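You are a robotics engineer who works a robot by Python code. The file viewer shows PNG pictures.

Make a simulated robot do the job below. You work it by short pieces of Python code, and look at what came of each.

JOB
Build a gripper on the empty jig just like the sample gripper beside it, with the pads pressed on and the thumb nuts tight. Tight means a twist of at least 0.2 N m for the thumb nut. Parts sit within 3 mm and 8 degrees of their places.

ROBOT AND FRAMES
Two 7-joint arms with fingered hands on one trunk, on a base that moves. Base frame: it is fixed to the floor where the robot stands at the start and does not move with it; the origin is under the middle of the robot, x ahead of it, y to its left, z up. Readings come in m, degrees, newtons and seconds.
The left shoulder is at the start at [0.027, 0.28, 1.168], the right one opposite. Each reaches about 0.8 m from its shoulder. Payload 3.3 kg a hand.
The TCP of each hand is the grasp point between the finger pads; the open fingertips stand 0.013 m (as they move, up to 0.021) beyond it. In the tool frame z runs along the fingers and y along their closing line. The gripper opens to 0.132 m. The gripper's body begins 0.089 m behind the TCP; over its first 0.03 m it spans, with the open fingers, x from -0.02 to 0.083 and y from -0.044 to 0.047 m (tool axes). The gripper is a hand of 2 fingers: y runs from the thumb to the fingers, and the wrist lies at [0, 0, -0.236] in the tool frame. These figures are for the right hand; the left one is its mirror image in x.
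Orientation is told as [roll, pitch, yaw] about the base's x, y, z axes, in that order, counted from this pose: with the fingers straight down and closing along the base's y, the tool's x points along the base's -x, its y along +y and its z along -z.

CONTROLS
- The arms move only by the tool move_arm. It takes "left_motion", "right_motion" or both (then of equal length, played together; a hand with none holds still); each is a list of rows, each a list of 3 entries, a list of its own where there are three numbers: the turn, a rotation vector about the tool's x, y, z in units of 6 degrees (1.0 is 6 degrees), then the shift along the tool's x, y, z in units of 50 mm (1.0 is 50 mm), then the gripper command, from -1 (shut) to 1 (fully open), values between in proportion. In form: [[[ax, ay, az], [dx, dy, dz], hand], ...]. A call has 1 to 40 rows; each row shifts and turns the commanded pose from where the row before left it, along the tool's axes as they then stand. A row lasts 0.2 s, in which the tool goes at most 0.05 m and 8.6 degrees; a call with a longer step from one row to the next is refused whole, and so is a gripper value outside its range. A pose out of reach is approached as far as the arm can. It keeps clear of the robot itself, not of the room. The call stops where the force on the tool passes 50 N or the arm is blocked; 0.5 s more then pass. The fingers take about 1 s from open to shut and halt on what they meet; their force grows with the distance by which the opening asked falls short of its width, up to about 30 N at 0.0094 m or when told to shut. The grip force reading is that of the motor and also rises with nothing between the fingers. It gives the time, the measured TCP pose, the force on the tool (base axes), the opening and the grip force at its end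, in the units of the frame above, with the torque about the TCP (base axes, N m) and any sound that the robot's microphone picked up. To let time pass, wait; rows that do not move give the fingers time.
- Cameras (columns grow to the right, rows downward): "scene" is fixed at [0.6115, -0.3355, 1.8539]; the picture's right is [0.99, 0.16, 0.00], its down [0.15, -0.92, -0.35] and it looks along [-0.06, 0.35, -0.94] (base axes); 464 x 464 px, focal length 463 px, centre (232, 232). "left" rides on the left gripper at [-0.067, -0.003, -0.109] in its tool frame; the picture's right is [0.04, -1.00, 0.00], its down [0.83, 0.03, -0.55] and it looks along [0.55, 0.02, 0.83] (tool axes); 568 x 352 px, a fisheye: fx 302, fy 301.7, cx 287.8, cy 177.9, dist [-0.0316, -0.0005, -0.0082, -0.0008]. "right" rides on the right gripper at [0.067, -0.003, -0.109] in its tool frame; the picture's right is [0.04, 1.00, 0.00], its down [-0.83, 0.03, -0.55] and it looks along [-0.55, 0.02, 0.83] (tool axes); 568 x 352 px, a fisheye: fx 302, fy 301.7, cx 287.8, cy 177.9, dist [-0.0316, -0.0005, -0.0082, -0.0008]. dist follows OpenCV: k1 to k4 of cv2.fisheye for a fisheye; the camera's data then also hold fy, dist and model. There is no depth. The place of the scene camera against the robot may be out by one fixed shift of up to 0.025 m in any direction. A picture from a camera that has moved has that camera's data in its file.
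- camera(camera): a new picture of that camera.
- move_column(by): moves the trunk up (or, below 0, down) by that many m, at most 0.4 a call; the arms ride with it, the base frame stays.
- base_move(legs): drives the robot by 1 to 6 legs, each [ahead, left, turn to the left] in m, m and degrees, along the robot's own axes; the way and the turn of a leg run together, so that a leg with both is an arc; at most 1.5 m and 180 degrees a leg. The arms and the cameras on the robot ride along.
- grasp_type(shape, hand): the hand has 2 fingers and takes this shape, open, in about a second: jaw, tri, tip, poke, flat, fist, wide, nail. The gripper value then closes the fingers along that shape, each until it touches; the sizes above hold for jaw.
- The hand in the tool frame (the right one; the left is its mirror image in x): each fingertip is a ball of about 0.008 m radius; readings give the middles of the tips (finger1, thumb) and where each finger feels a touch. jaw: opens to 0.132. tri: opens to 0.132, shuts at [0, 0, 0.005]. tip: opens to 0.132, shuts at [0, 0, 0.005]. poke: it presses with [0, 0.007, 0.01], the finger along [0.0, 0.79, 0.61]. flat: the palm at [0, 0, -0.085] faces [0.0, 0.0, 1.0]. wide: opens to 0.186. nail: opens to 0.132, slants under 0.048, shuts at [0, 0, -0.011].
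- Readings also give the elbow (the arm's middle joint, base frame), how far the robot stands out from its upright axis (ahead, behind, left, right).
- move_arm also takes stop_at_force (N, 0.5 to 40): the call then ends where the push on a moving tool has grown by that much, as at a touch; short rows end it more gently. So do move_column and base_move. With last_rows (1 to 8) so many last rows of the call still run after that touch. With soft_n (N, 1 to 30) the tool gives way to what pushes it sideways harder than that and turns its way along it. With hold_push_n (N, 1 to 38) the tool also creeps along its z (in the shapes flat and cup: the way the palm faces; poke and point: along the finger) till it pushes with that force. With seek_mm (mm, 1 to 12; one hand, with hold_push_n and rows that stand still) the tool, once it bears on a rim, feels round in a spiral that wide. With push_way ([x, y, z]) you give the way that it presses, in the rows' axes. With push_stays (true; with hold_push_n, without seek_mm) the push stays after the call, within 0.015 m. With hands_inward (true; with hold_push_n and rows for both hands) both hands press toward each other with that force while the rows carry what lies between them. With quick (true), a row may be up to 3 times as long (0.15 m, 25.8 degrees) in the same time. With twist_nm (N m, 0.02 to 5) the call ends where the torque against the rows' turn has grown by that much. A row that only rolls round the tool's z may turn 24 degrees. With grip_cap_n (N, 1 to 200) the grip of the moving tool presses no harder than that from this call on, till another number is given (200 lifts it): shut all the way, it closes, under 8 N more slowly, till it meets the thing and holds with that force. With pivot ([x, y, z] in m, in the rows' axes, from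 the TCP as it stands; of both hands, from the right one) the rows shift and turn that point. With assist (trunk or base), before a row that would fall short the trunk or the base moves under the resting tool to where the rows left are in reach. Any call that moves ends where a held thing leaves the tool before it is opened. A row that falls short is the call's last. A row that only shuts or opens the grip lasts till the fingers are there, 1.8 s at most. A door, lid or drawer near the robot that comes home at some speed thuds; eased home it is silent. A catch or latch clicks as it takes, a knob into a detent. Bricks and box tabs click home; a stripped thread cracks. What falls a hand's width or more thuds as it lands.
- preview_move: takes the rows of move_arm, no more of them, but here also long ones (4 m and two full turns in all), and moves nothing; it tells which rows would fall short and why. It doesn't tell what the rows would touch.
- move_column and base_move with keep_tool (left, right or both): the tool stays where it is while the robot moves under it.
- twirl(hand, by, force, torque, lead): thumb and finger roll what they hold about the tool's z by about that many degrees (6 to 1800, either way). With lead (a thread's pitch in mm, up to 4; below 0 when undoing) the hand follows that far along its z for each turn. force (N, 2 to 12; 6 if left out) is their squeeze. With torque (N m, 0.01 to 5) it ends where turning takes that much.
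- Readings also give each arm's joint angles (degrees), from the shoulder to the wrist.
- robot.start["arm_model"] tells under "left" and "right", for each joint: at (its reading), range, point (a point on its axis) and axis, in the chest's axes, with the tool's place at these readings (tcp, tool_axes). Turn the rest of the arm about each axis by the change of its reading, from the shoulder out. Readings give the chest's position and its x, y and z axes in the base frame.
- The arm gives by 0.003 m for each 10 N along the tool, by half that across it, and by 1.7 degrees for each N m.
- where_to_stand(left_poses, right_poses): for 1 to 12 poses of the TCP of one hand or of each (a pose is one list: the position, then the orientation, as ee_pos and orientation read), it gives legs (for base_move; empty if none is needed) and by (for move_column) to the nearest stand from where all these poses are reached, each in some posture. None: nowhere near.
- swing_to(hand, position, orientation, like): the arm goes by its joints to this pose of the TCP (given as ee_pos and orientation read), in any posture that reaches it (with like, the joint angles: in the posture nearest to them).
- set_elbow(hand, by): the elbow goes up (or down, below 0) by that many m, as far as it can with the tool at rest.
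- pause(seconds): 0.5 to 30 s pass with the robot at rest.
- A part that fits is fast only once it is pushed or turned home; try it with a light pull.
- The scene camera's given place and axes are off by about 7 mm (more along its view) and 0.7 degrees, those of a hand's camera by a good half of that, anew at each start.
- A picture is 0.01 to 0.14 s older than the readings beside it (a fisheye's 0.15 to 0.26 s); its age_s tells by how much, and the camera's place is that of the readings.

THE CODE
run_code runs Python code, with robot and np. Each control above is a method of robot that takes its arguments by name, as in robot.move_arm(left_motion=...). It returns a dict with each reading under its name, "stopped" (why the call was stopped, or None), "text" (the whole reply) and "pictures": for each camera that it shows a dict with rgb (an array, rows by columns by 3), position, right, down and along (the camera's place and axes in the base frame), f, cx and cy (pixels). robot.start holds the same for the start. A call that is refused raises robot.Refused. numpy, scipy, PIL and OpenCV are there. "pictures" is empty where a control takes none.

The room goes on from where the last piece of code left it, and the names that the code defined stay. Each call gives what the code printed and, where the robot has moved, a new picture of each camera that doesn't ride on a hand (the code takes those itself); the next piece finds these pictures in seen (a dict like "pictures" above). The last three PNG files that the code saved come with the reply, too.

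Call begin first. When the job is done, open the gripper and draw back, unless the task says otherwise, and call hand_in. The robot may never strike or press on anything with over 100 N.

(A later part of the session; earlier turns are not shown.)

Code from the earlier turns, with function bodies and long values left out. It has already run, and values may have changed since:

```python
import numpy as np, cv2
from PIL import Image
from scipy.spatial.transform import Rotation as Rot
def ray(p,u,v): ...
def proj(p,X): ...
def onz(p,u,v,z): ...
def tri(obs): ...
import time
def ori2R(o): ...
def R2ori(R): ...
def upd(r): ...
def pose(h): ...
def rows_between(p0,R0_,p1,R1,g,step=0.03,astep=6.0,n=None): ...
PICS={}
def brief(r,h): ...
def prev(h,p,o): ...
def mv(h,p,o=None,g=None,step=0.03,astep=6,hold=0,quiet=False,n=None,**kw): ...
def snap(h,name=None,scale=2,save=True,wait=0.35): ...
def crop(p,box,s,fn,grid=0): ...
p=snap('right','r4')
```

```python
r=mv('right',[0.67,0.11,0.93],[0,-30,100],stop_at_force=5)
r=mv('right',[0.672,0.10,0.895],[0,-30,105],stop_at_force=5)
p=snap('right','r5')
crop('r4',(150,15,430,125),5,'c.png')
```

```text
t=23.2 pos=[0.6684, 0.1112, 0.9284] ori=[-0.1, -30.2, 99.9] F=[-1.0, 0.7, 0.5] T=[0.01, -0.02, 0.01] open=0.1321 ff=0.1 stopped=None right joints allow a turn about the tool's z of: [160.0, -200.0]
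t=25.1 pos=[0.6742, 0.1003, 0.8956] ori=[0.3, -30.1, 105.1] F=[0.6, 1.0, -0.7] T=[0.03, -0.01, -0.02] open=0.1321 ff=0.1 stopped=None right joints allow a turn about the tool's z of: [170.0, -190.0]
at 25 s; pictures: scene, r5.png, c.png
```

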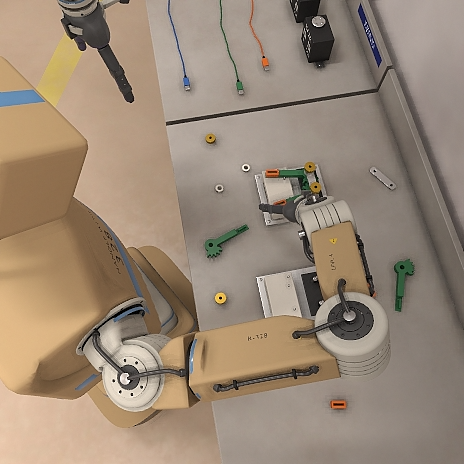

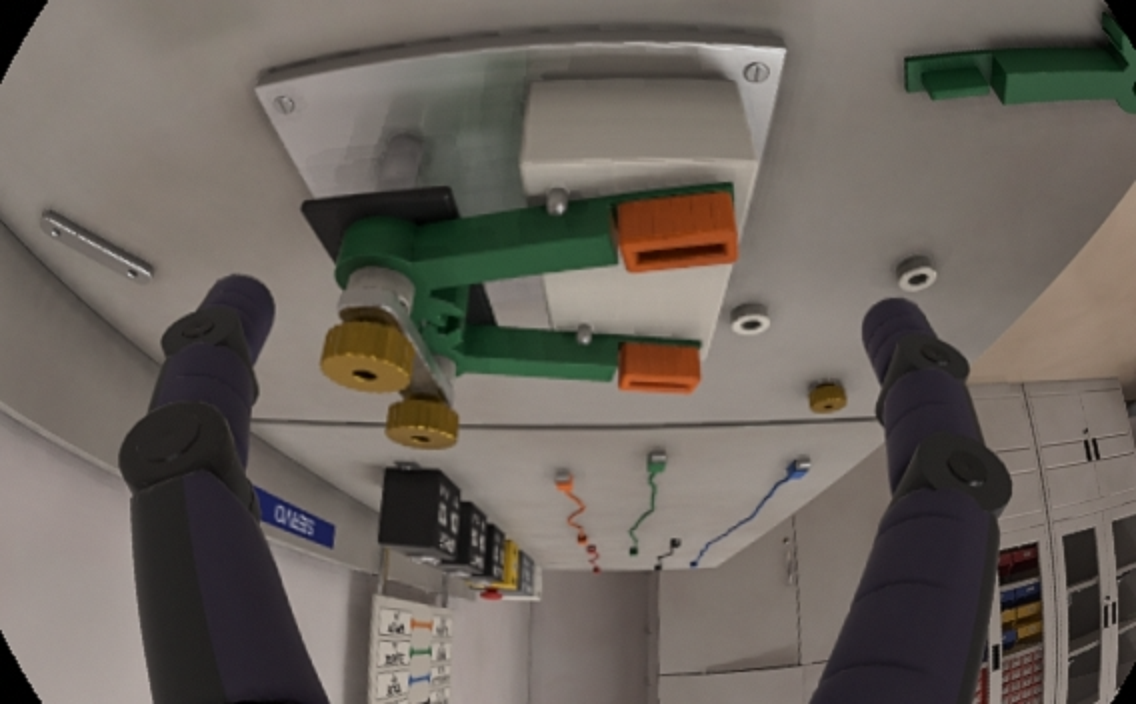

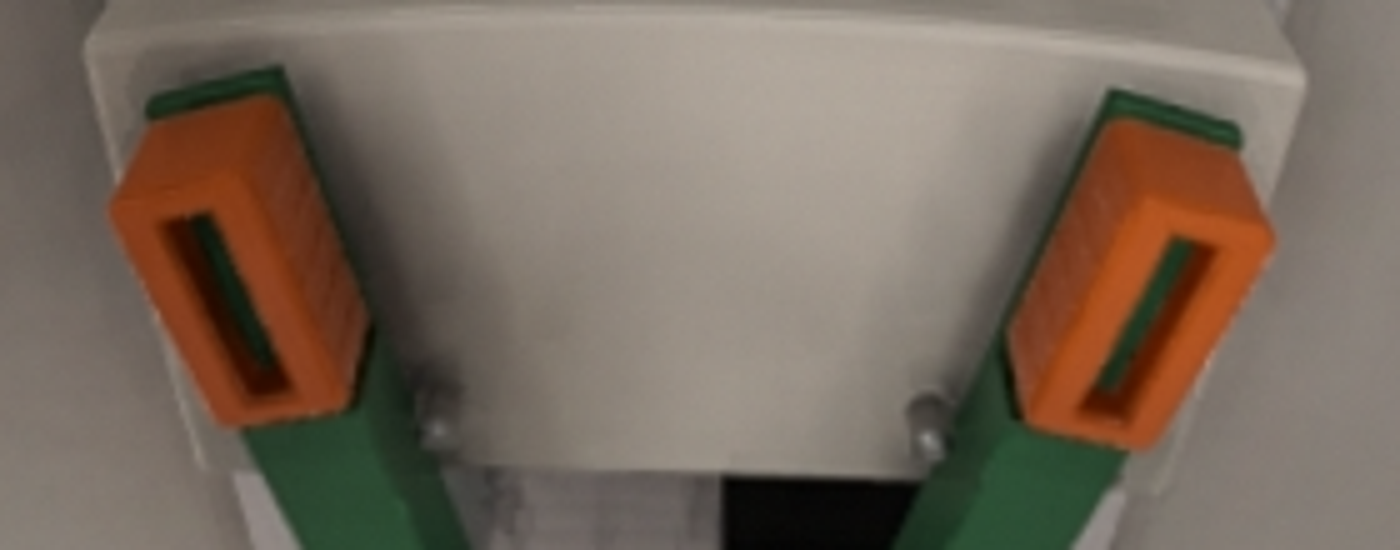

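```python
crop('r5',(140,60,400,230),5,'c.png')
r=mv('right',[0.69,0.05,0.96],[0,0,105])
r=mv('right',[0.745,-0.045,0.925],[0,0,110]); snap('right','j1')
r=mv('right',[0.755,-0.055,0.925],[0,0,20]); snap('right','j2')
```

```text
t=26.8 pos=[0.6898, 0.0521, 0.9601] ori=[0.0, 0.2, 105.0] F=[0.9, -0.3, 0.0] T=[0.02, 0.02, -0.01] open=0.1321 ff=0.1 stopped=None right joints allow a turn about the tool's z of: [160.0, -190.0]
t=28.1 pos=[0.7452, -0.0484, 0.9241] ori=[-0.1, 0.1, 110.1] F=[-0.6, -1.0, 0.1] T=[0.01, -0.01, 0.03] open=0.1321 ff=0.0 stopped=None right joints allow a turn about the tool's z of: [170.0, -170.0]
t=31.7 pos=[0.7546, -0.055, 0.9271] ori=[-0.1, 0.0, 19.8] F=[-0.1, 0.5, -0.3] T=[0.01, -0.02, -0.01] open=0.1321 ff=0.1 stopped=None right joints allow a turn about the tool's z of: [80.0, -260.0]
at 32 s; pictures: scene, c.png, j1.png, j2.png
```

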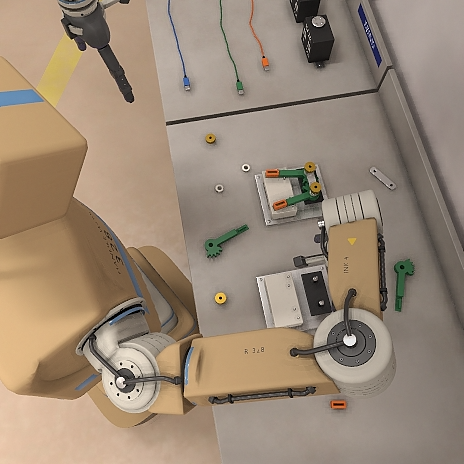

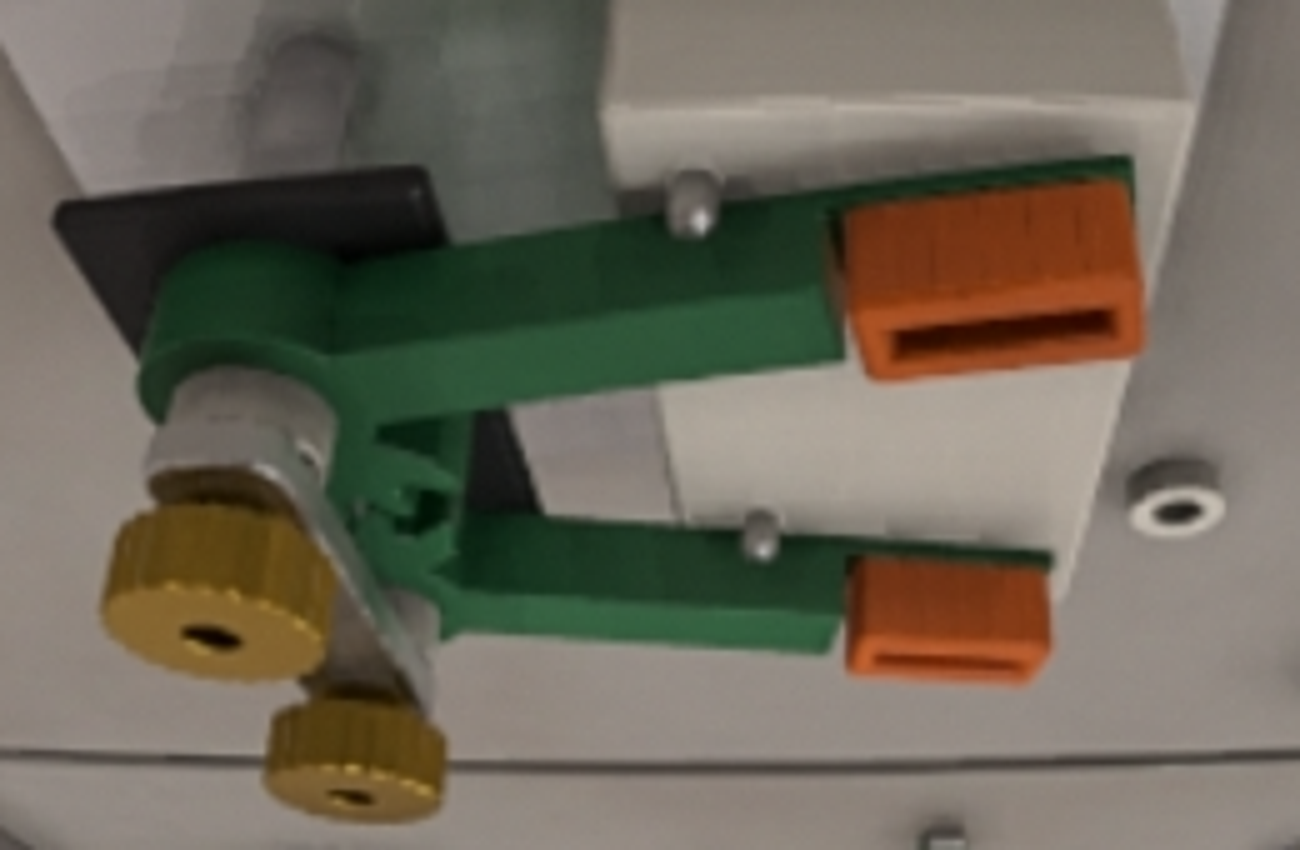

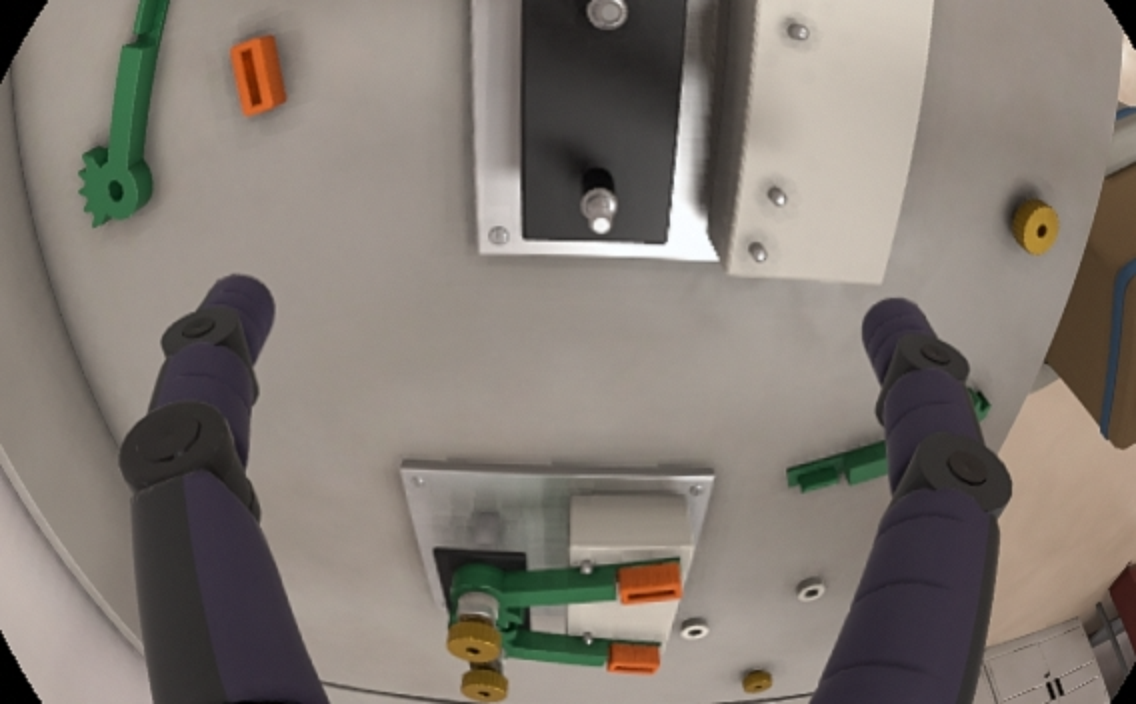

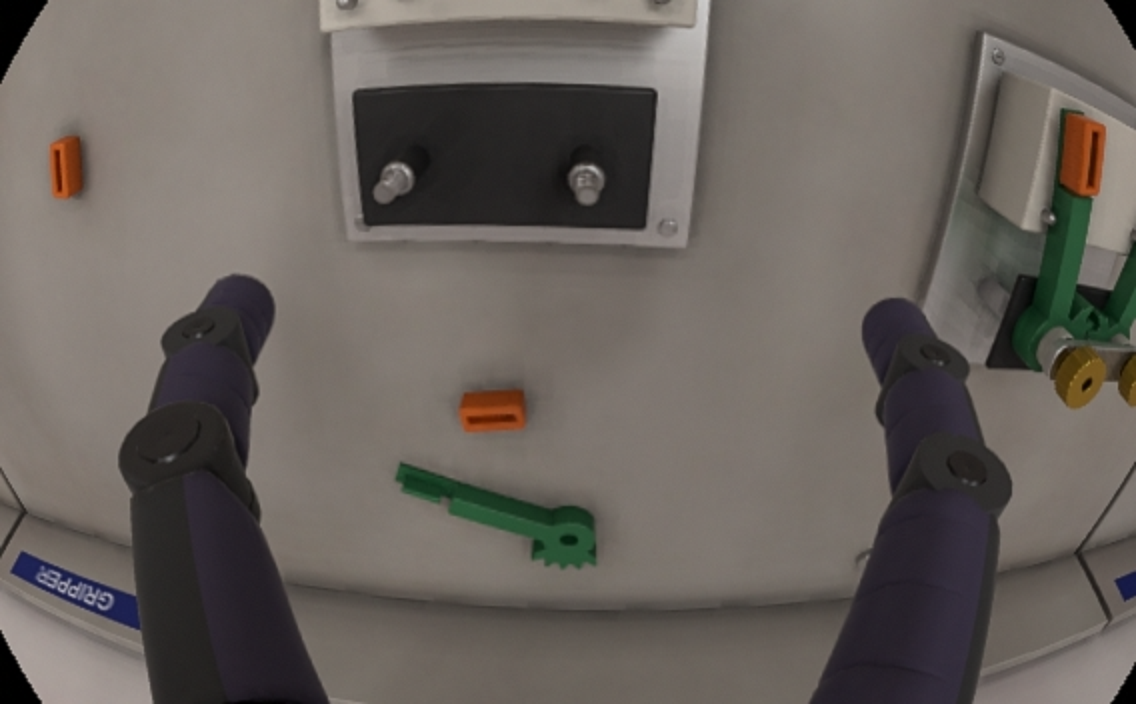

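```python
def dirv(y): return np.array([np.cos(np.radians(y)),np.sin(np.radians(y)),0])
C=np.array([0.715,-0.08,0.935])
for nm,y in [('j3',20),('j4',110)]:
    r=mv('right',C-0.035*dirv(y),[0,0,y]); snap('right',nm)
r=mv('right',C-0.035*dirv(20),[0,0,20],quiet=True)
r=mv('right',C-0.035*dirv(-70),[0,0,-70]); snap('right','j5')
```

```text
t=32.7 pos=[0.6811, -0.0902, 0.9358] ori=[-0.1, -0.3, 19.8] F=[-0.9, -0.2, 1.3] T=[0.01, 0.01, 0.01] open=0.1321 ff=0.1 stopped=None right joints allow a turn about the tool's z of: [60.0, -280.0]
t=36.4 pos=[0.7259, -0.1147, 0.9347] ori=[0.5, -0.3, 110.5] F=[0.4, 0.0, 0.5] T=[0.01, 0.02, -0.01] open=0.1321 ff=0.1 stopped=None right joints allow a turn about the tool's z of: [170.0, -170.0]
t=43.2 pos=[0.7016, -0.0533, 0.935] ori=[0.0, 0.0, -55.9] F=[-0.1, -0.1, -0.3] T=[-0.01, 0.03, -0.03] open=0.1321 ff=0.2 stopped=None right hand out of reach, approached as far as the arm can: row 14 (row 14: joint 5, 7 at its end (1 is at the shoulder); short by 0.003 m and 5.0 degrees) right joints allow a turn about the tool's z of: [0.0, -350.0]
at 43 s; pictures: scene, j3.png, j4.png, j5.png
```

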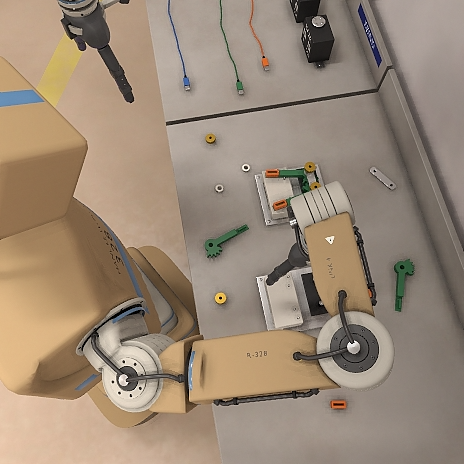

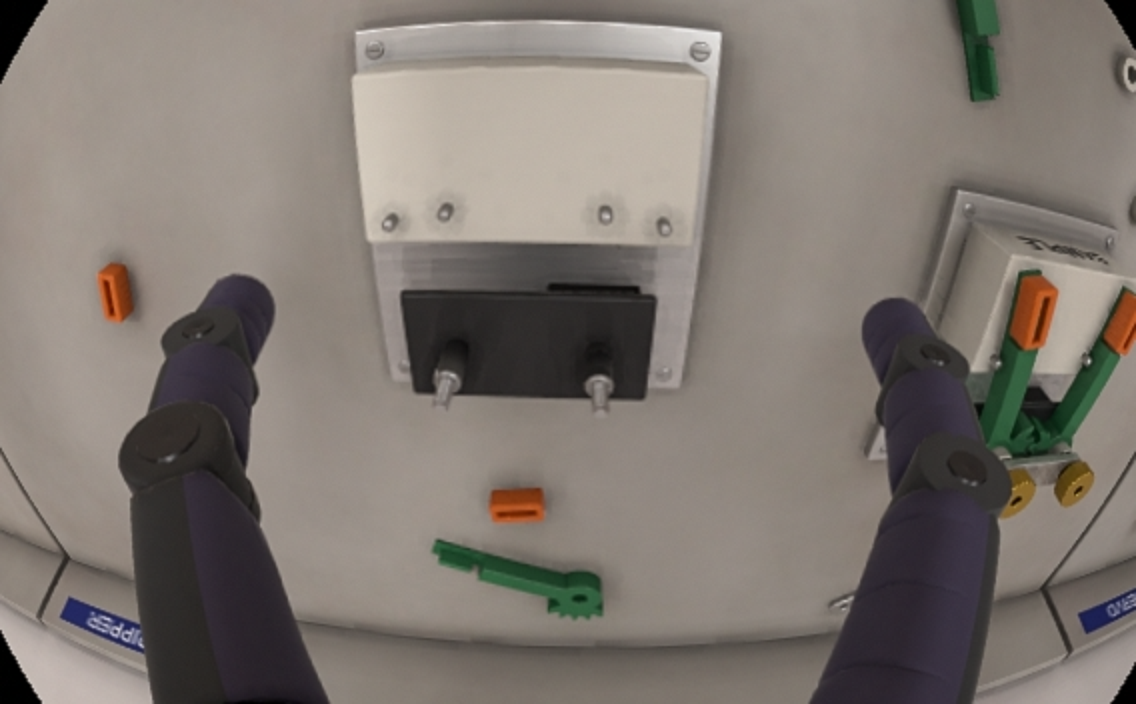

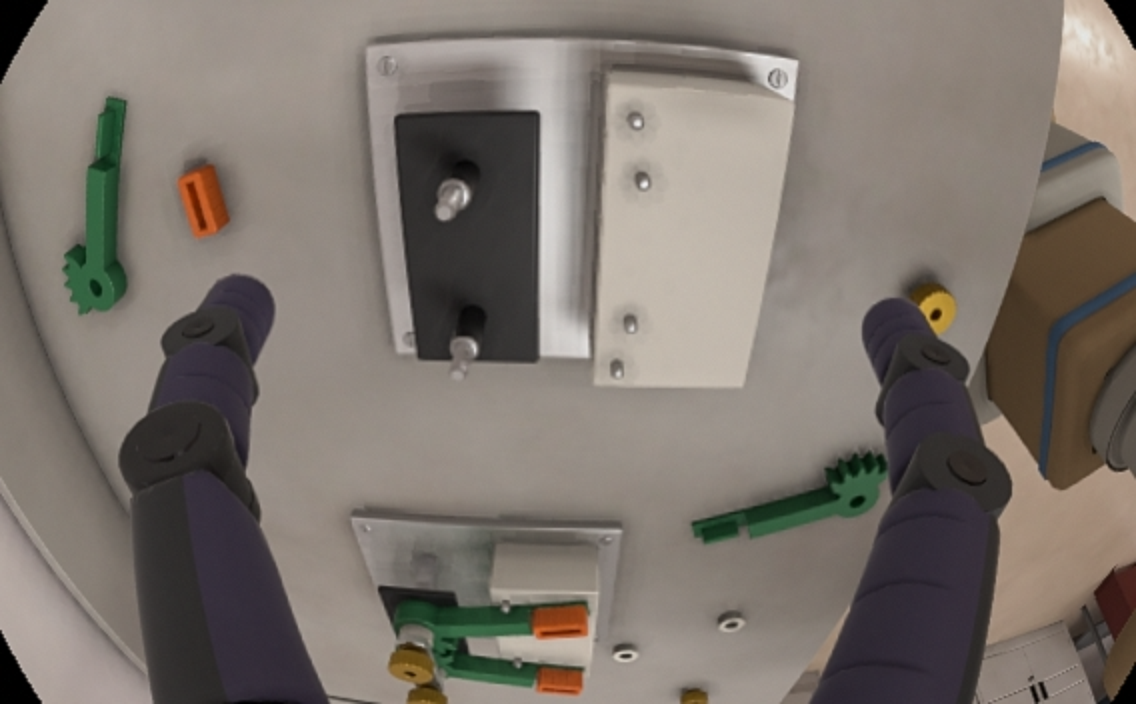

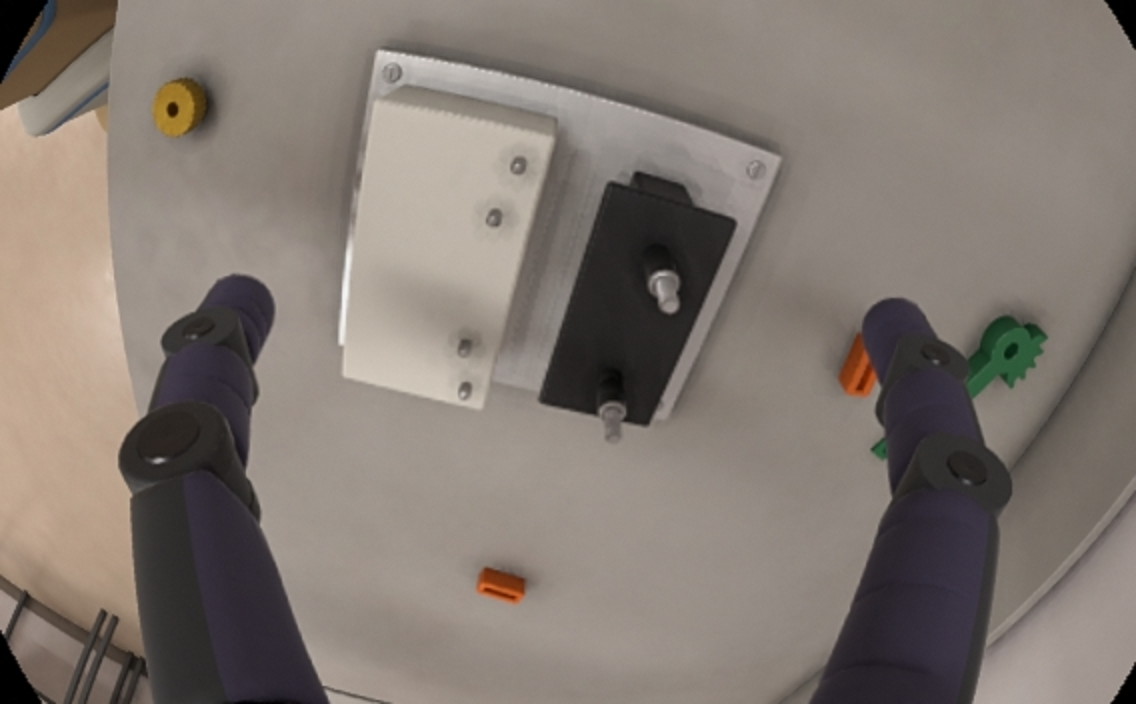

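```python
r=mv('right',C-0.035*dirv(-160),[0,0,-160]); snap('right','j6')
r=mv('right',C-0.035*dirv(-70),[0,0,-70],quiet=True)
r=mv('right',C-0.035*dirv(20),[0,0,20],quiet=True)
r=mv('right',C+np.array([0,0,-0.02])-0.01*dirv(20),[0,-30,20]); snap('right','j7')
r=mv('right',C+0.02*dirv(20),[0,22,20]); snap('right','j8')
```

```text
t=43.5 pos=[0.7035, -0.0538, 0.9342] ori=[-0.2, 0.0, -56.3] F=[0.7, -0.4, -0.4] T=[-0.01, 0.01, -0.01] open=0.1321 ff=0.0 stopped=None right hand out of reach, approached as far as the arm can: row 1 (row 1: joint 5, 7 at its end (1 is at the shoulder); short by 0.001 m and 5.0 degrees) right joints allow a turn about the tool's z of: [0.0, -350.0]
t=48.7 pos=[0.7058, -0.0828, 0.9128] ori=[0.2, -29.6, 19.7] F=[0.2, -0.1, -0.1] T=[-0.01, 0.01, 0.03] open=0.1321 ff=0.1 stopped=None right joints allow a turn about the tool's z of: [30.0, -310.0]
t=50.9 pos=[0.7351, -0.073, 0.9369] ori=[-0.1, 21.9, 19.9] F=[0.3, 0.3, -0.2] T=[0.0, -0.01, 0.04] open=0.1321 ff=0.1 stopped=None right joints allow a turn about the tool's z of: [110.0, -240.0]
at 51 s; pictures: scene, j6.png, j7.png, j8.png
```

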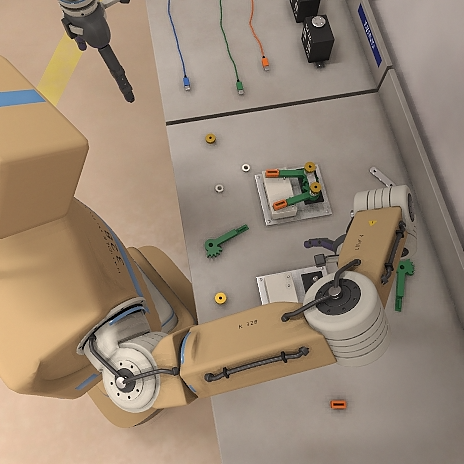

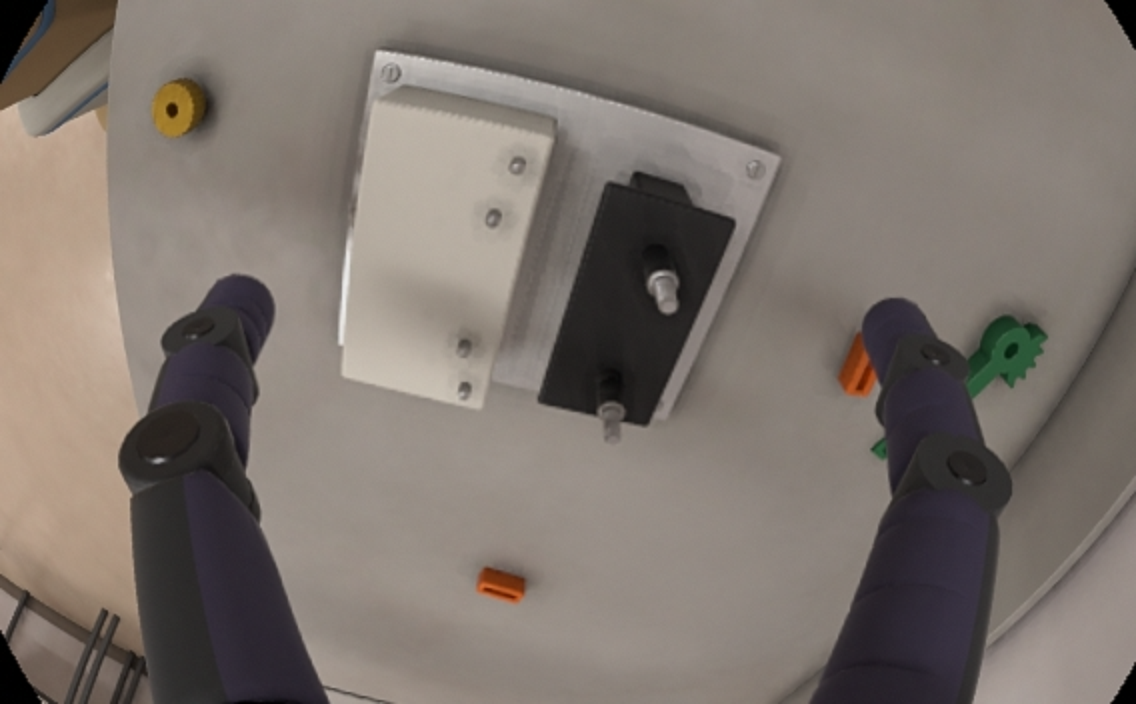

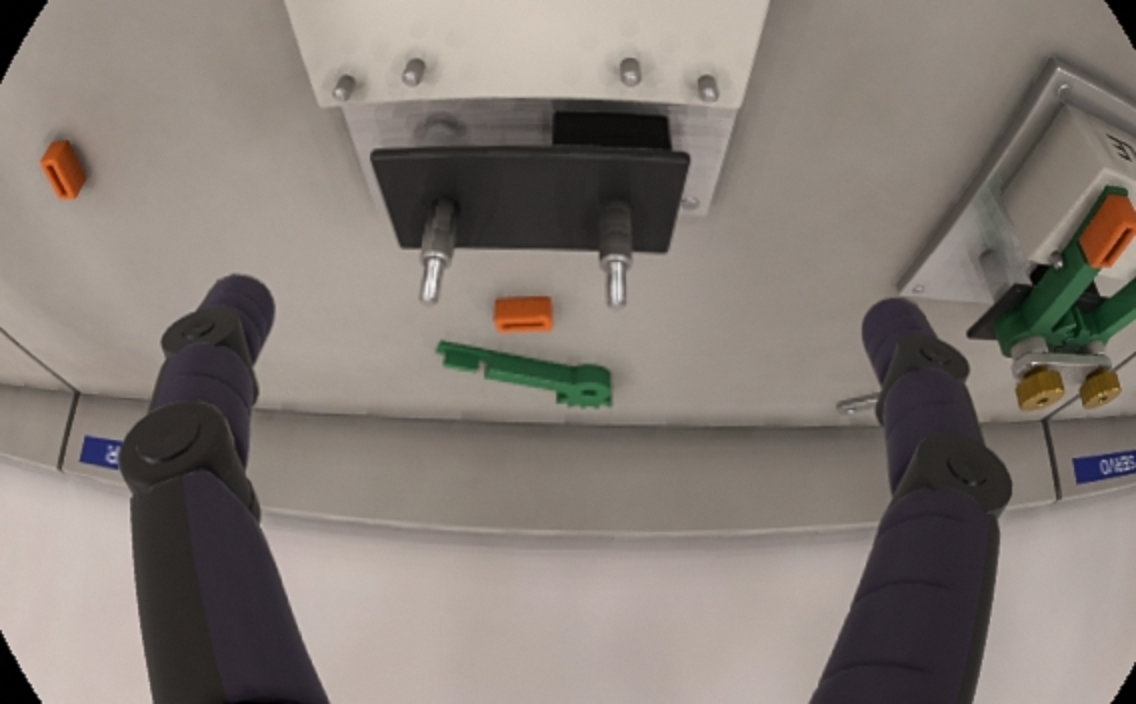

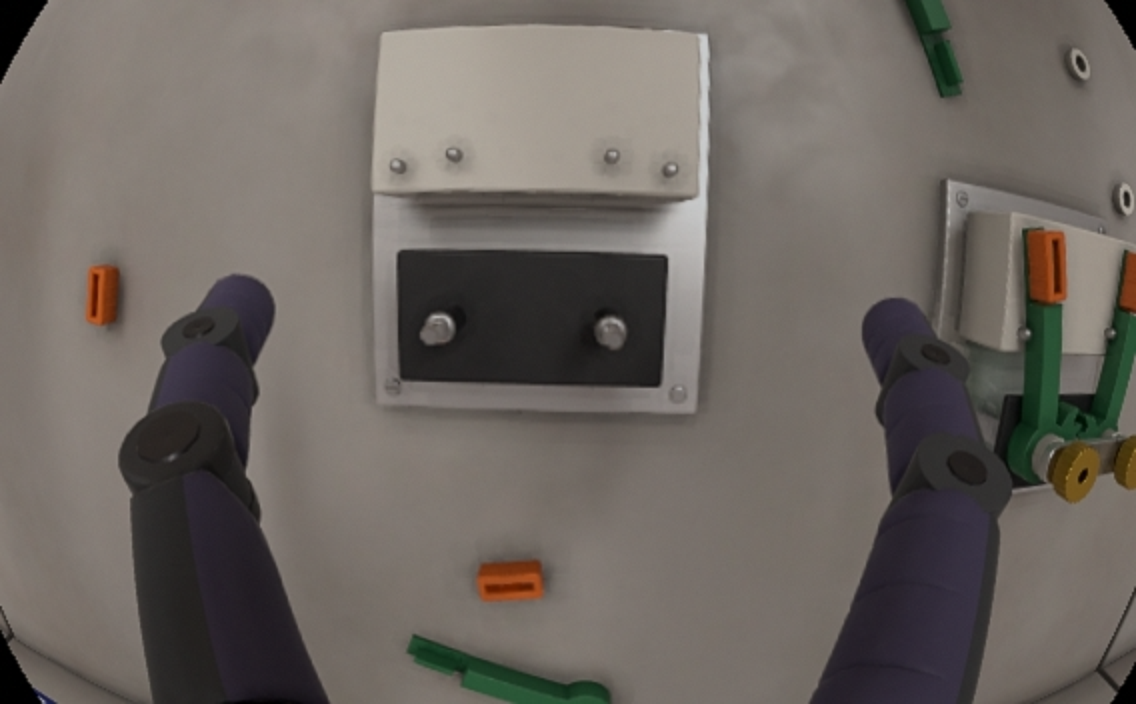

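```python
OBS={
'j3':dict(sNR=(374,49),sNL=(700,51),sFL=(663,373),stR=(441,404),stL=(600,409),bNR=(402,291),bNL=(656,296),bFR=(414,393),bFL=(645,400),wNR=(353,75),wNL=(707,74),wFR=(368,241),wFL=(692,245),f2=(580,598),SnL=(1077,487)),
'j4':dict(sFR=(387,66),sNR=(777,78),sFL=(409,339),stR=(445,212),stL=(458,373),bFR=(395,114),bNR=(539,112),bNL=(538,361),bFL=(417,360),wFR=(608,80),wNR=(794,100),wNL=(744,386),wFL=(594,385),n1=(936,314),f2=(95,288),SnR=(410,665),f1=(857,501),w1=(731,624),w2=(625,656)),
'j5':dict(sNL=(392,73),sFL=(756,169),stL=(669,305),stR=(613,435),bNL=(608,182),bFL=(736,221),bFR=(648,425),bNR=(539,401),wNL=(377,99),wFL=(556,135),wFR=(482,408),wNR=(342,376),n1=(173,109),f2=(1011,351)),
'j7':dict(sFL=(689,203),stR=(428,297),stL=(616,301),bNR=(371,151),bNL=(690,154),bFR=(401,248),bFL=(667,252),wFR=(319,106),wFL=(741,107),f2=(589,392),SnR=(1039,395),SnL=(1103,394)),
'j8':dict(sFR=(393,386),sFL=(678,393),stR=(430,336),stL=(612,340),bNR=(398,251),bNL=(668,256),bFR=(400,380),bFL=(662,386),wFR=(372,191),wFL=(698,197),wNR=(381,33),wNL=(699,34),SnR=(1083,475),w1=(1080,64),w2=(1126,199)),
'j2':dict(sFL=(667,228),stR=(384,193),stL=(587,195),bNR=(353,90),bNL=(657,89),bFR=(365,225),bFL=(646,229),wFR=(321,31),wFL=(696,25),f2=(569,540),SnR=(1087,384)),
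'j1':dict(sFL=(498,235),stL=(600,223),bFL=(522,239),bNL=(667,242),wFL=(728,274),wNL=(885,283),n1=(1042,231),f2=(116,190),SnR=(473,650),SnL=(483,688),w1=(811,591),w2=(694,631),n2=(758,686)),
'r2':dict(SnR=(557,330),SnL=(698,334),f2=(268,474),lkA=(565,527),lkB=(633,499),sFL=(244,224),wFL=(184,97),bFL=(189,232),bNL=(176,143),bNR=(60,169),bFR=(75,244)),
'r3':dict(SnR=(451,243),SnL=(687,251),sFL=(67,69),f2=(194,275),lkA=(532,296),lkB=(612,276)),
'r4':dict(SnR=(481,421),SnL=(654,425),sFL=(135,225)),
'r5':dict(SnR=(365,375),SnL=(422,439),w1=(917,278),w2=(750,323),n2=(828,404),lkA=(133,275),lkB=(56,232)),
}
from scipy.optimize import least_squares
def corrected(p,cal,dp=np.zeros(6)):
    Rc=np.stack([p['right'],p['down'],p['along']],1)
    pos=np.array(p['position'])+Rc@cal[:3]; Rn=Rc@Rot.from_rotvec(cal[3:6]).as_matrix()
    # pose noise: about the TCP
    tcp=p['tool'][0]; dR=Rot.from_rotvec(dp[3:]).as_matrix()
    pos=tcp+dR@(pos-tcp)+dp[:3]; Rn=dR@Rn
    q=dict(p); q.update(position=pos,right=Rn[:,0],down=Rn[:,1],along=Rn[:,2]); return q
for k in ['j3','j7']:
    p=PICS[k];t,R=p['tool'];print(R.T@(p['position']-t),R.T@p['right'],R.T@p['down'],R.T@p['along'])
def BA(OBS,verbose=True):
    pics=list(OBS); pts=sorted({k for o in OBS.values() for k in o})
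    pts=[k for k in pts if sum(k in o for o in OBS.values())>=2]
    X0=np.array([tri([(PICS[n],o[k][0]/2-.25,o[k][1]/2-.25) for n,o in OBS.items() if k in o])[0] for k in pts])
    def res(x):
        cal=x[:6];D=x[6:6+6*len(pics)].reshape(-1,6);X=x[6+6*len(pics):].reshape(-1,3)
        out=[cal[:3]/0.003,cal[3:]/0.006,(D[:,:3]/0.0008).ravel(),(D[:,3:]/0.003).ravel()]
        for i,n in enumerate(pics):
            q=corrected(PICS[n],cal,D[i]);ks=[k for k in OBS[n] if k in pts]
            uv=proj(q,X[[pts.index(k) for k in ks]])
            out.append(((uv-(np.array([OBS[n][k] for k in ks])/2-.25))/0.5).ravel())
        return np.concatenate(out)
    s=least_squares(res,np.concatenate([np.zeros(6+6*len(pics)),X0.ravel()]),x_scale=0.001,loss='soft_l1')
    x=s.x;cov=np.linalg.inv(s.jac.T@s.jac);sd=np.sqrt(np.diag(cov))
    X=x[6+6*len(pics):].reshape(-1,3);D=x[6:6+6*len(pics)].reshape(-1,6)
    if verbose:
        print('cal mm',x[:3]*1e3,sd[:3]*1e3,'deg',np.degrees(x[3:6]),np.degrees(sd[3:6]),'rms',np.sqrt(np.mean(s.fun[6+6*len(pics):]**2))*0.5)
        for n,d in zip(pics,D):print(n,d[:3]*1e3,np.degrees(d[3:]))
        for i,k in enumerate(pts):print(k,X[i],sd[6+6*len(pics)+3*i:][:3]*1e3)
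    return x[:6],dict(zip(pics,D)),dict(zip(pts,X))
CAL,DP,PT=BA(OBS)
```

```text
[ 0.0679 -0.0032 -0.1084] [0.043 0.999 0.001] [-0.8326  0.0365 -0.5526] [-0.5521  0.023   0.8335]
[ 0.0674 -0.0044 -0.1082] [ 0.0429  0.9991 -0.001 ] [-0.8332  0.0353 -0.5519] [-0.5513  0.0246  0.8339]
cal mm [1.9049 1.196  8.0401] [0.5835 0.9734 1.0326] deg [-0.3101 -0.2618  0.1021] [0.1347 0.1269 0.1437] rms 1.9180803618498723
j3 [2.0187 0.1044 0.5392] [0.1844 0.0094 0.0015]
j4 [-0.7244  0.4384 -0.9787] [-0.0183 -0.0589 -0.4269]
j5 [0.8186 0.0959 0.6139] [0.0113 0.0199 0.0502]
j7 [-0.2892 -0.1534  1.0686] [ 0.202   0.0674 -0.0502]
j8 [-1.1491 -0.4549 -0.1451] [-0.1362 -0.0073 -0.0498]
j2 [ 0.1047 -0.343   0.3188] [-0.0393  0.0179  0.4792]
j1 [ 0.2518 -0.2676 -0.5281] [ 0.2419 -0.0899 -0.212 ]
r2 [-0.579   0.5177  0.0338] [-0.0103  0.0821  0.1128]
r3 [-0.5332 -0.1252 -1.6459] [-0.0963 -0.0918  0.0723]
r4 [ 0.698  -0.1172 -0.246 ] [-0.0201 -0.0335  0.0752]
r5 [0.1981 0.3716 0.2667] [ 0.0218  0.0989 -0.0316]
SnL [0.696  0.2037 0.8896] [0.7746 0.8212 1.3195]
SnR [0.7151 0.153  0.8895] [0.6599 0.6456 1.2982]
bFL [ 0.7548 -0.0299  0.8454] [0.53   0.5013 1.4323]
bFR [ 0.7881 -0.1191  0.845 ] [0.7109 0.6284 1.5526]
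bNL [ 0.7108 -0.0462  0.8438] [0.5092 0.4768 1.4285]
bNR [ 0.744  -0.1354  0.8438] [0.6368 0.6103 1.5376]
f2 [0.9439 0.0191 0.816 ] [1.2124 0.8569 1.6777]
lkA [0.8477 0.2128 0.8378] [3.4779 1.5879 1.777 ]
lkB [0.9619 0.309  0.7566] [8.0801 4.4115 3.8543]
n1 [ 0.5392 -0.1239  0.8158] [1.3606 0.7932 1.8249]
n2 [0.4362 0.289  0.813 ] [14.9824 17.1034  8.8332]
sFL [ 0.7618 -0.0133  0.8102] [0.5596 0.5334 1.51  ]
sFR [ 0.8039 -0.1274  0.8109] [0.8744 0.715  2.2071]
sNL [ 0.624  -0.0641  0.8109] [0.7437 0.6065 1.9561]
sNR [ 0.6665 -0.1789  0.8093] [0.8445 0.802  1.9558]
stL [ 0.7402 -0.0574  0.8814] [0.5126 0.4709 1.4093]
stR [ 0.759  -0.108   0.8809] [0.6183 0.5523 1.4347]
w1 [0.491  0.1477 0.8104] [3.3069 2.9704 3.1253]
w2 [0.5468 0.2148 0.8107] [3.5743 5.3955 4.1143]
wFL [ 0.687  -0.0438  0.8447] [0.5384 0.4938 1.4599]
wFR [ 0.7276 -0.1526  0.8448] [0.6997 0.674  1.5441]
wNL [ 0.6299 -0.0659  0.8446] [0.6925 0.5445 1.5448]
wNR [ 0.6704 -0.1738  0.8448] [0.7678 0.7482 1.6322]
at 51 s; pictures: none, as the robot has not moved
```

```python
def resid(OBS,thr=1.0):
    for n,o in OBS.items():
        q=corrected(PICS[n],CAL,DP[n])
        for k in o:
            if k in PT:
                e=proj(q,PT[k])[0]-(np.array(o[k])/2-.25)
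                if np.linalg.norm(e)>thr: print(n,k,e)
resid(OBS)
for i in range(3):
    p=snap('right',save=False); print(p['position'],p['along'],p['right'])
for i in range(3):
    r=upd(robot.pause(seconds=0.5)); brief(r,'right'); print(r['right_joint angles'])
    p=snap('right',save=False); print(p['position'],p['along'],p['right'])
for i in range(3):
    r=upd(robot.move_arm(right_motion=[[[0,0,0],[0,0,0],1]])); brief(r,'right'); print(r['right_joint angles'], r['pictures'].keys())
crop('j3',(85,120,165,200),10,'c.png',10)
```

```text
j4 sFL [1.1715 0.0708]
j4 wFR [0.2698 1.275 ]
j4 SnR [0.0798 3.796 ]
j5 wNL [-1.3369  0.0076]
j5 wFL [-1.0317  0.3219]
j7 wFL [-0.3913 -1.0221]
j7 SnR [1.1164 0.6599]
j1 wFL [-1.0185  0.4445]
j1 wNL [-1.8371  0.212 ]
j1 SnL [0.4489 2.3092]
r2 lkA [  4.0536 -16.6297]
r2 lkB [-2.5945 18.6646]
r2 sFL [0.5356 0.8852]
r2 bNL [-0.9421 -0.3406]
r5 lkA [-10.8974   0.2253]
r5 lkB [ 9.8303 -0.1435]
[ 0.7148 -0.0834  1.0613] [ 0.1827  0.0902 -0.979 ] [-0.3777  0.9258  0.0148]
[ 0.7148 -0.0834  1.0613] [ 0.1827  0.0902 -0.979 ] [-0.3777  0.9258  0.0148]
[ 0.7148 -0.0834  1.0613] [ 0.1827  0.0902 -0.979 ] [-0.3777  0.9258  0.0148]
t=51.4 pos=[0.7351, -0.073, 0.9368] ori=[0.0, 21.7, 20.0] F=[-0.9, -0.4, -0.1] T=[-0.01, -0.01, -0.04] open=0.1321 ff=0.0 stopped=None
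[121.9, 30.0, -138.1, 78.6, -72.3, 51.8, 69.0]
[ 0.7139 -0.0834  1.0608] [ 0.1843  0.0898 -0.9788] [-0.3784  0.9255  0.0136]
t=51.9 pos=[0.7351, -0.073, 0.9369] ori=[0.0, 21.7, 20.0] F=[-0.3, 0.1, 0.1] T=[-0.06, -0.03, -0.01] open=0.1321 ff=0.0 stopped=None
[121.9, 30.1, -138.1, 78.6, -72.3, 51.7, 69.0]
[ 0.7139 -0.0835  1.0609] [ 0.1846  0.09   -0.9787] [-0.3782  0.9256  0.0138]
t=52.4 pos=[0.7351, -0.0731, 0.9369] ori=[0.0, 21.7, 20.0] F=[-0.1, -0.2, 0.8] T=[0.0, -0.02, 0.01] open=0.1321 ff=0.1 stopped=None
[121.9, 30.1, -138.1, 78.6, -72.3, 51.7, 69.0]
[ 0.7139 -0.0835  1.0609] [ 0.1846  0.09   -0.9787] [-0.3781  0.9256  0.0138]
t=52.6 pos=[0.7351, -0.0731, 0.9369] ori=[0.0, 21.7, 20.0] F=[-0.9, 0.2, -0.5] T=[0.02, 0.0, -0.01] open=0.1321 ff=0.1 stopped=None right joints allow a turn about the tool's z of: [110.0, -240.0]
[121.9, 30.1, -138.1, 78.6, -72.3, 51.7, 69.0] dict_keys([])
t=52.9 pos=[0.7351, -0.0731, 0.9369] ori=[0.0, 21.7, 20.0] F=[-0.3, -0.1, -0.4] T=[0.0, -0.04, 0.0] open=0.1321 ff=0.0 stopped=None right joints allow a turn about the tool's z of: [110.0, -240.0]
[121.9, 30.1, -138.1, 78.6, -72.3, 51.7, 69.0] dict_keys([])
t=53.2 pos=[0.7351, -0.073, 0.9369] ori=[0.0, 21.7, 20.0] F=[-0.1, 0.3, -0.3] T=[-0.04, 0.01, -0.03] open=0.1321 ff=0.1 stopped=None right joints allow a turn about the tool's z of: [110.0, -240.0]
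[121.9, 30.1, -138.1, 78.6, -72.3, 51.7, 69.0] dict_keys([])
at 53 s; pictures: scene, c.png
```

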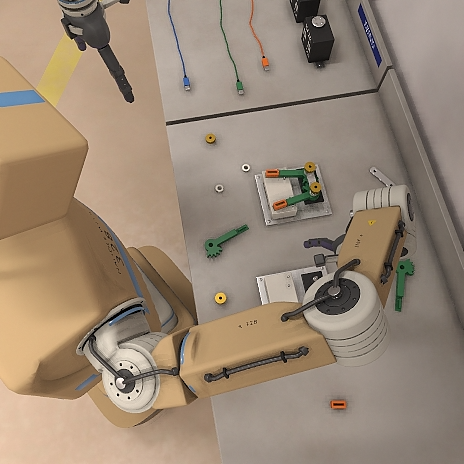

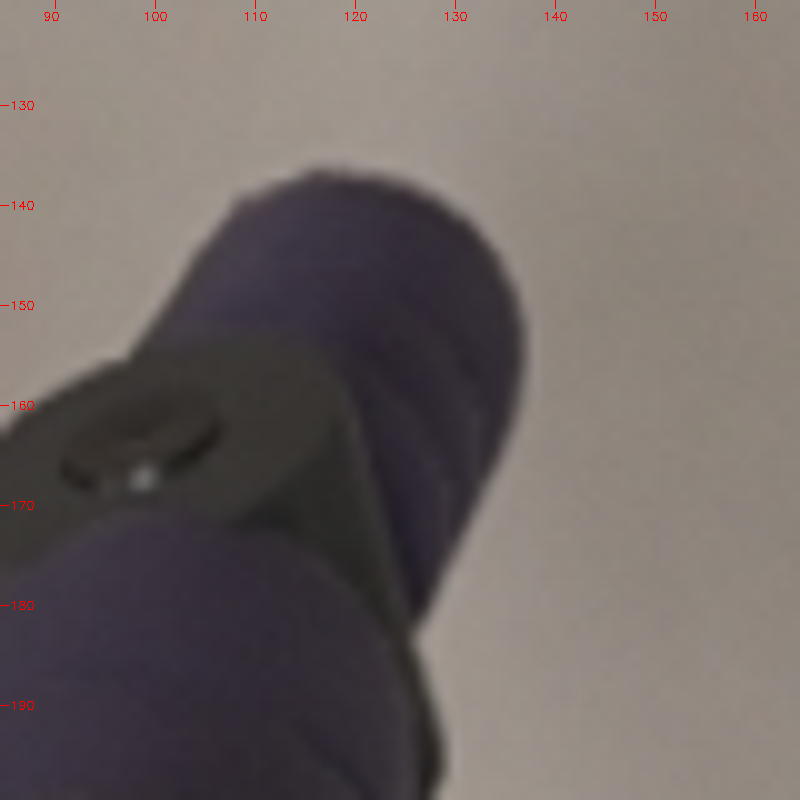

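```python
OBS['r5']['lkA'],OBS['r5']['lkB']=(56,232),(133,275)
del OBS['j4']['SnR'],OBS['j1']['SnL'],OBS['j1']['wNL']
CAL,DP,PT=BA(OBS); resid(OBS)
NOM={'right':dict(position=np.array([0.067,-0.003,-0.109]),right=np.array([0.043,0.999,0.0]),down=np.array([-0.833,0.036,-0.552]),along=np.array([-0.5517,0.0238,0.8337]))}
def toolcam(h,cal):
    p=dict(PICS['j3']);p.update(NOM[h]);p['tool']=(np.zeros(3),np.eye(3));return corrected(p,cal)
for cal in (np.zeros(6),CAL):
    print(proj(toolcam('right',cal),[[-0.0003,-0.074,0.0059],[0.0001,0.0742,0.0054],[0,0,0.005]]))
crop('j3',(410,130,490,210),10,'c.png',10)
```

```text
cal mm [1.769  1.3232 8.3187] [0.5921 0.9474 1.0155] deg [-0.2279 -0.236   0.1122] [0.1229 0.1248 0.1351] rms 0.3602651624556961
j3 [2.0812 0.0932 0.5519] [0.2019 0.0098 0.0077]
j4 [-0.6683  0.5608 -1.0582] [-0.0753 -0.0192 -0.4417]
j5 [0.9281 0.1408 0.6413] [-0.0172  0.0541  0.0517]
j7 [-0.3471 -0.2     0.9619] [ 0.2205  0.0771 -0.0569]
j8 [-1.0844 -0.3742 -0.245 ] [-0.1462 -0.0607 -0.0445]
j2 [ 0.1057 -0.3538  0.26  ] [-0.0231  0.0086  0.4938]
j1 [ 0.2821 -0.393  -0.3093] [ 0.1851 -0.0782 -0.24  ]
r2 [-0.512   0.3983  0.1359] [0.0051 0.1061 0.1464]
r3 [-0.5109 -0.1314 -1.7868] [-0.0743 -0.0785  0.0484]
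r4 [ 0.7164 -0.1277 -0.2105] [ 0.0013 -0.0227  0.055 ]
r5 [0.0802 0.4902 0.1461] [ 0.0302  0.0162 -0.0171]
SnL [0.6958 0.2034 0.8896] [0.761  0.8169 1.3009]
SnR [0.715  0.1529 0.8894] [0.6419 0.6445 1.2832]
bFL [ 0.7548 -0.0299  0.8451] [0.5385 0.5114 1.4237]
bFR [ 0.7882 -0.1191  0.8447] [0.712  0.6325 1.5381]
bNL [ 0.7108 -0.0462  0.8435] [0.5201 0.4918 1.4181]
bNR [ 0.744  -0.1354  0.8435] [0.6422 0.6222 1.5271]
f2 [0.9441 0.0192 0.8152] [1.2092 0.8332 1.6658]
lkA [0.9127 0.2326 0.8067] [2.3768 1.4217 1.9622]
lkB [0.8673 0.2644 0.8076] [2.0198 1.5508 1.9014]
n1 [ 0.5392 -0.1239  0.8157] [1.3695 0.8006 1.8137]
n2 [0.4371 0.288  0.8127] [14.7161 16.7658  8.6683]
sFL [ 0.7619 -0.0133  0.8097] [0.5636 0.541  1.502 ]
sFR [ 0.804  -0.1275  0.8104] [0.8793 0.7226 2.2097]
sNL [ 0.624  -0.0641  0.8107] [0.7514 0.6132 1.9358]
sNR [ 0.6665 -0.179   0.8091] [0.8434 0.8128 1.9293]
stL [ 0.7403 -0.0574  0.8811] [0.5229 0.4836 1.397 ]
stR [ 0.7591 -0.108   0.8806] [0.6286 0.5613 1.4233]
w1 [0.4904 0.1482 0.8094] [3.3246 2.9856 3.0598]
w2 [0.5464 0.2156 0.8096] [3.6131 5.4378 4.0637]
wFL [ 0.687  -0.0439  0.8445] [0.55   0.5092 1.4454]
wFR [ 0.7276 -0.1526  0.8445] [0.7017 0.6843 1.5336]
wNL [ 0.6301 -0.0658  0.844 ] [0.703  0.5573 1.5435]
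wNR [ 0.6705 -0.1738  0.8446] [0.7693 0.7563 1.6068]
j4 sFL [1.0814 0.1745]
j4 stR [ 0.1035 -1.1341]
j4 wFR [0.2644 1.1858]
j5 wFL [-1.0103  0.3742]
j7 wFL [-0.4067 -1.0676]
j7 SnR [1.2728 0.7086]
j1 wFL [-1.158   0.4448]
r2 sFL [0.5785 0.9404]
[[134.6124 157.336 ]
 [439.1742 168.4454]
 [288.065  161.906 ]]
[[124.447  152.7246]
 [445.342  163.6472]
 [284.9731 156.4253]]
at 53 s; pictures: c.png
```

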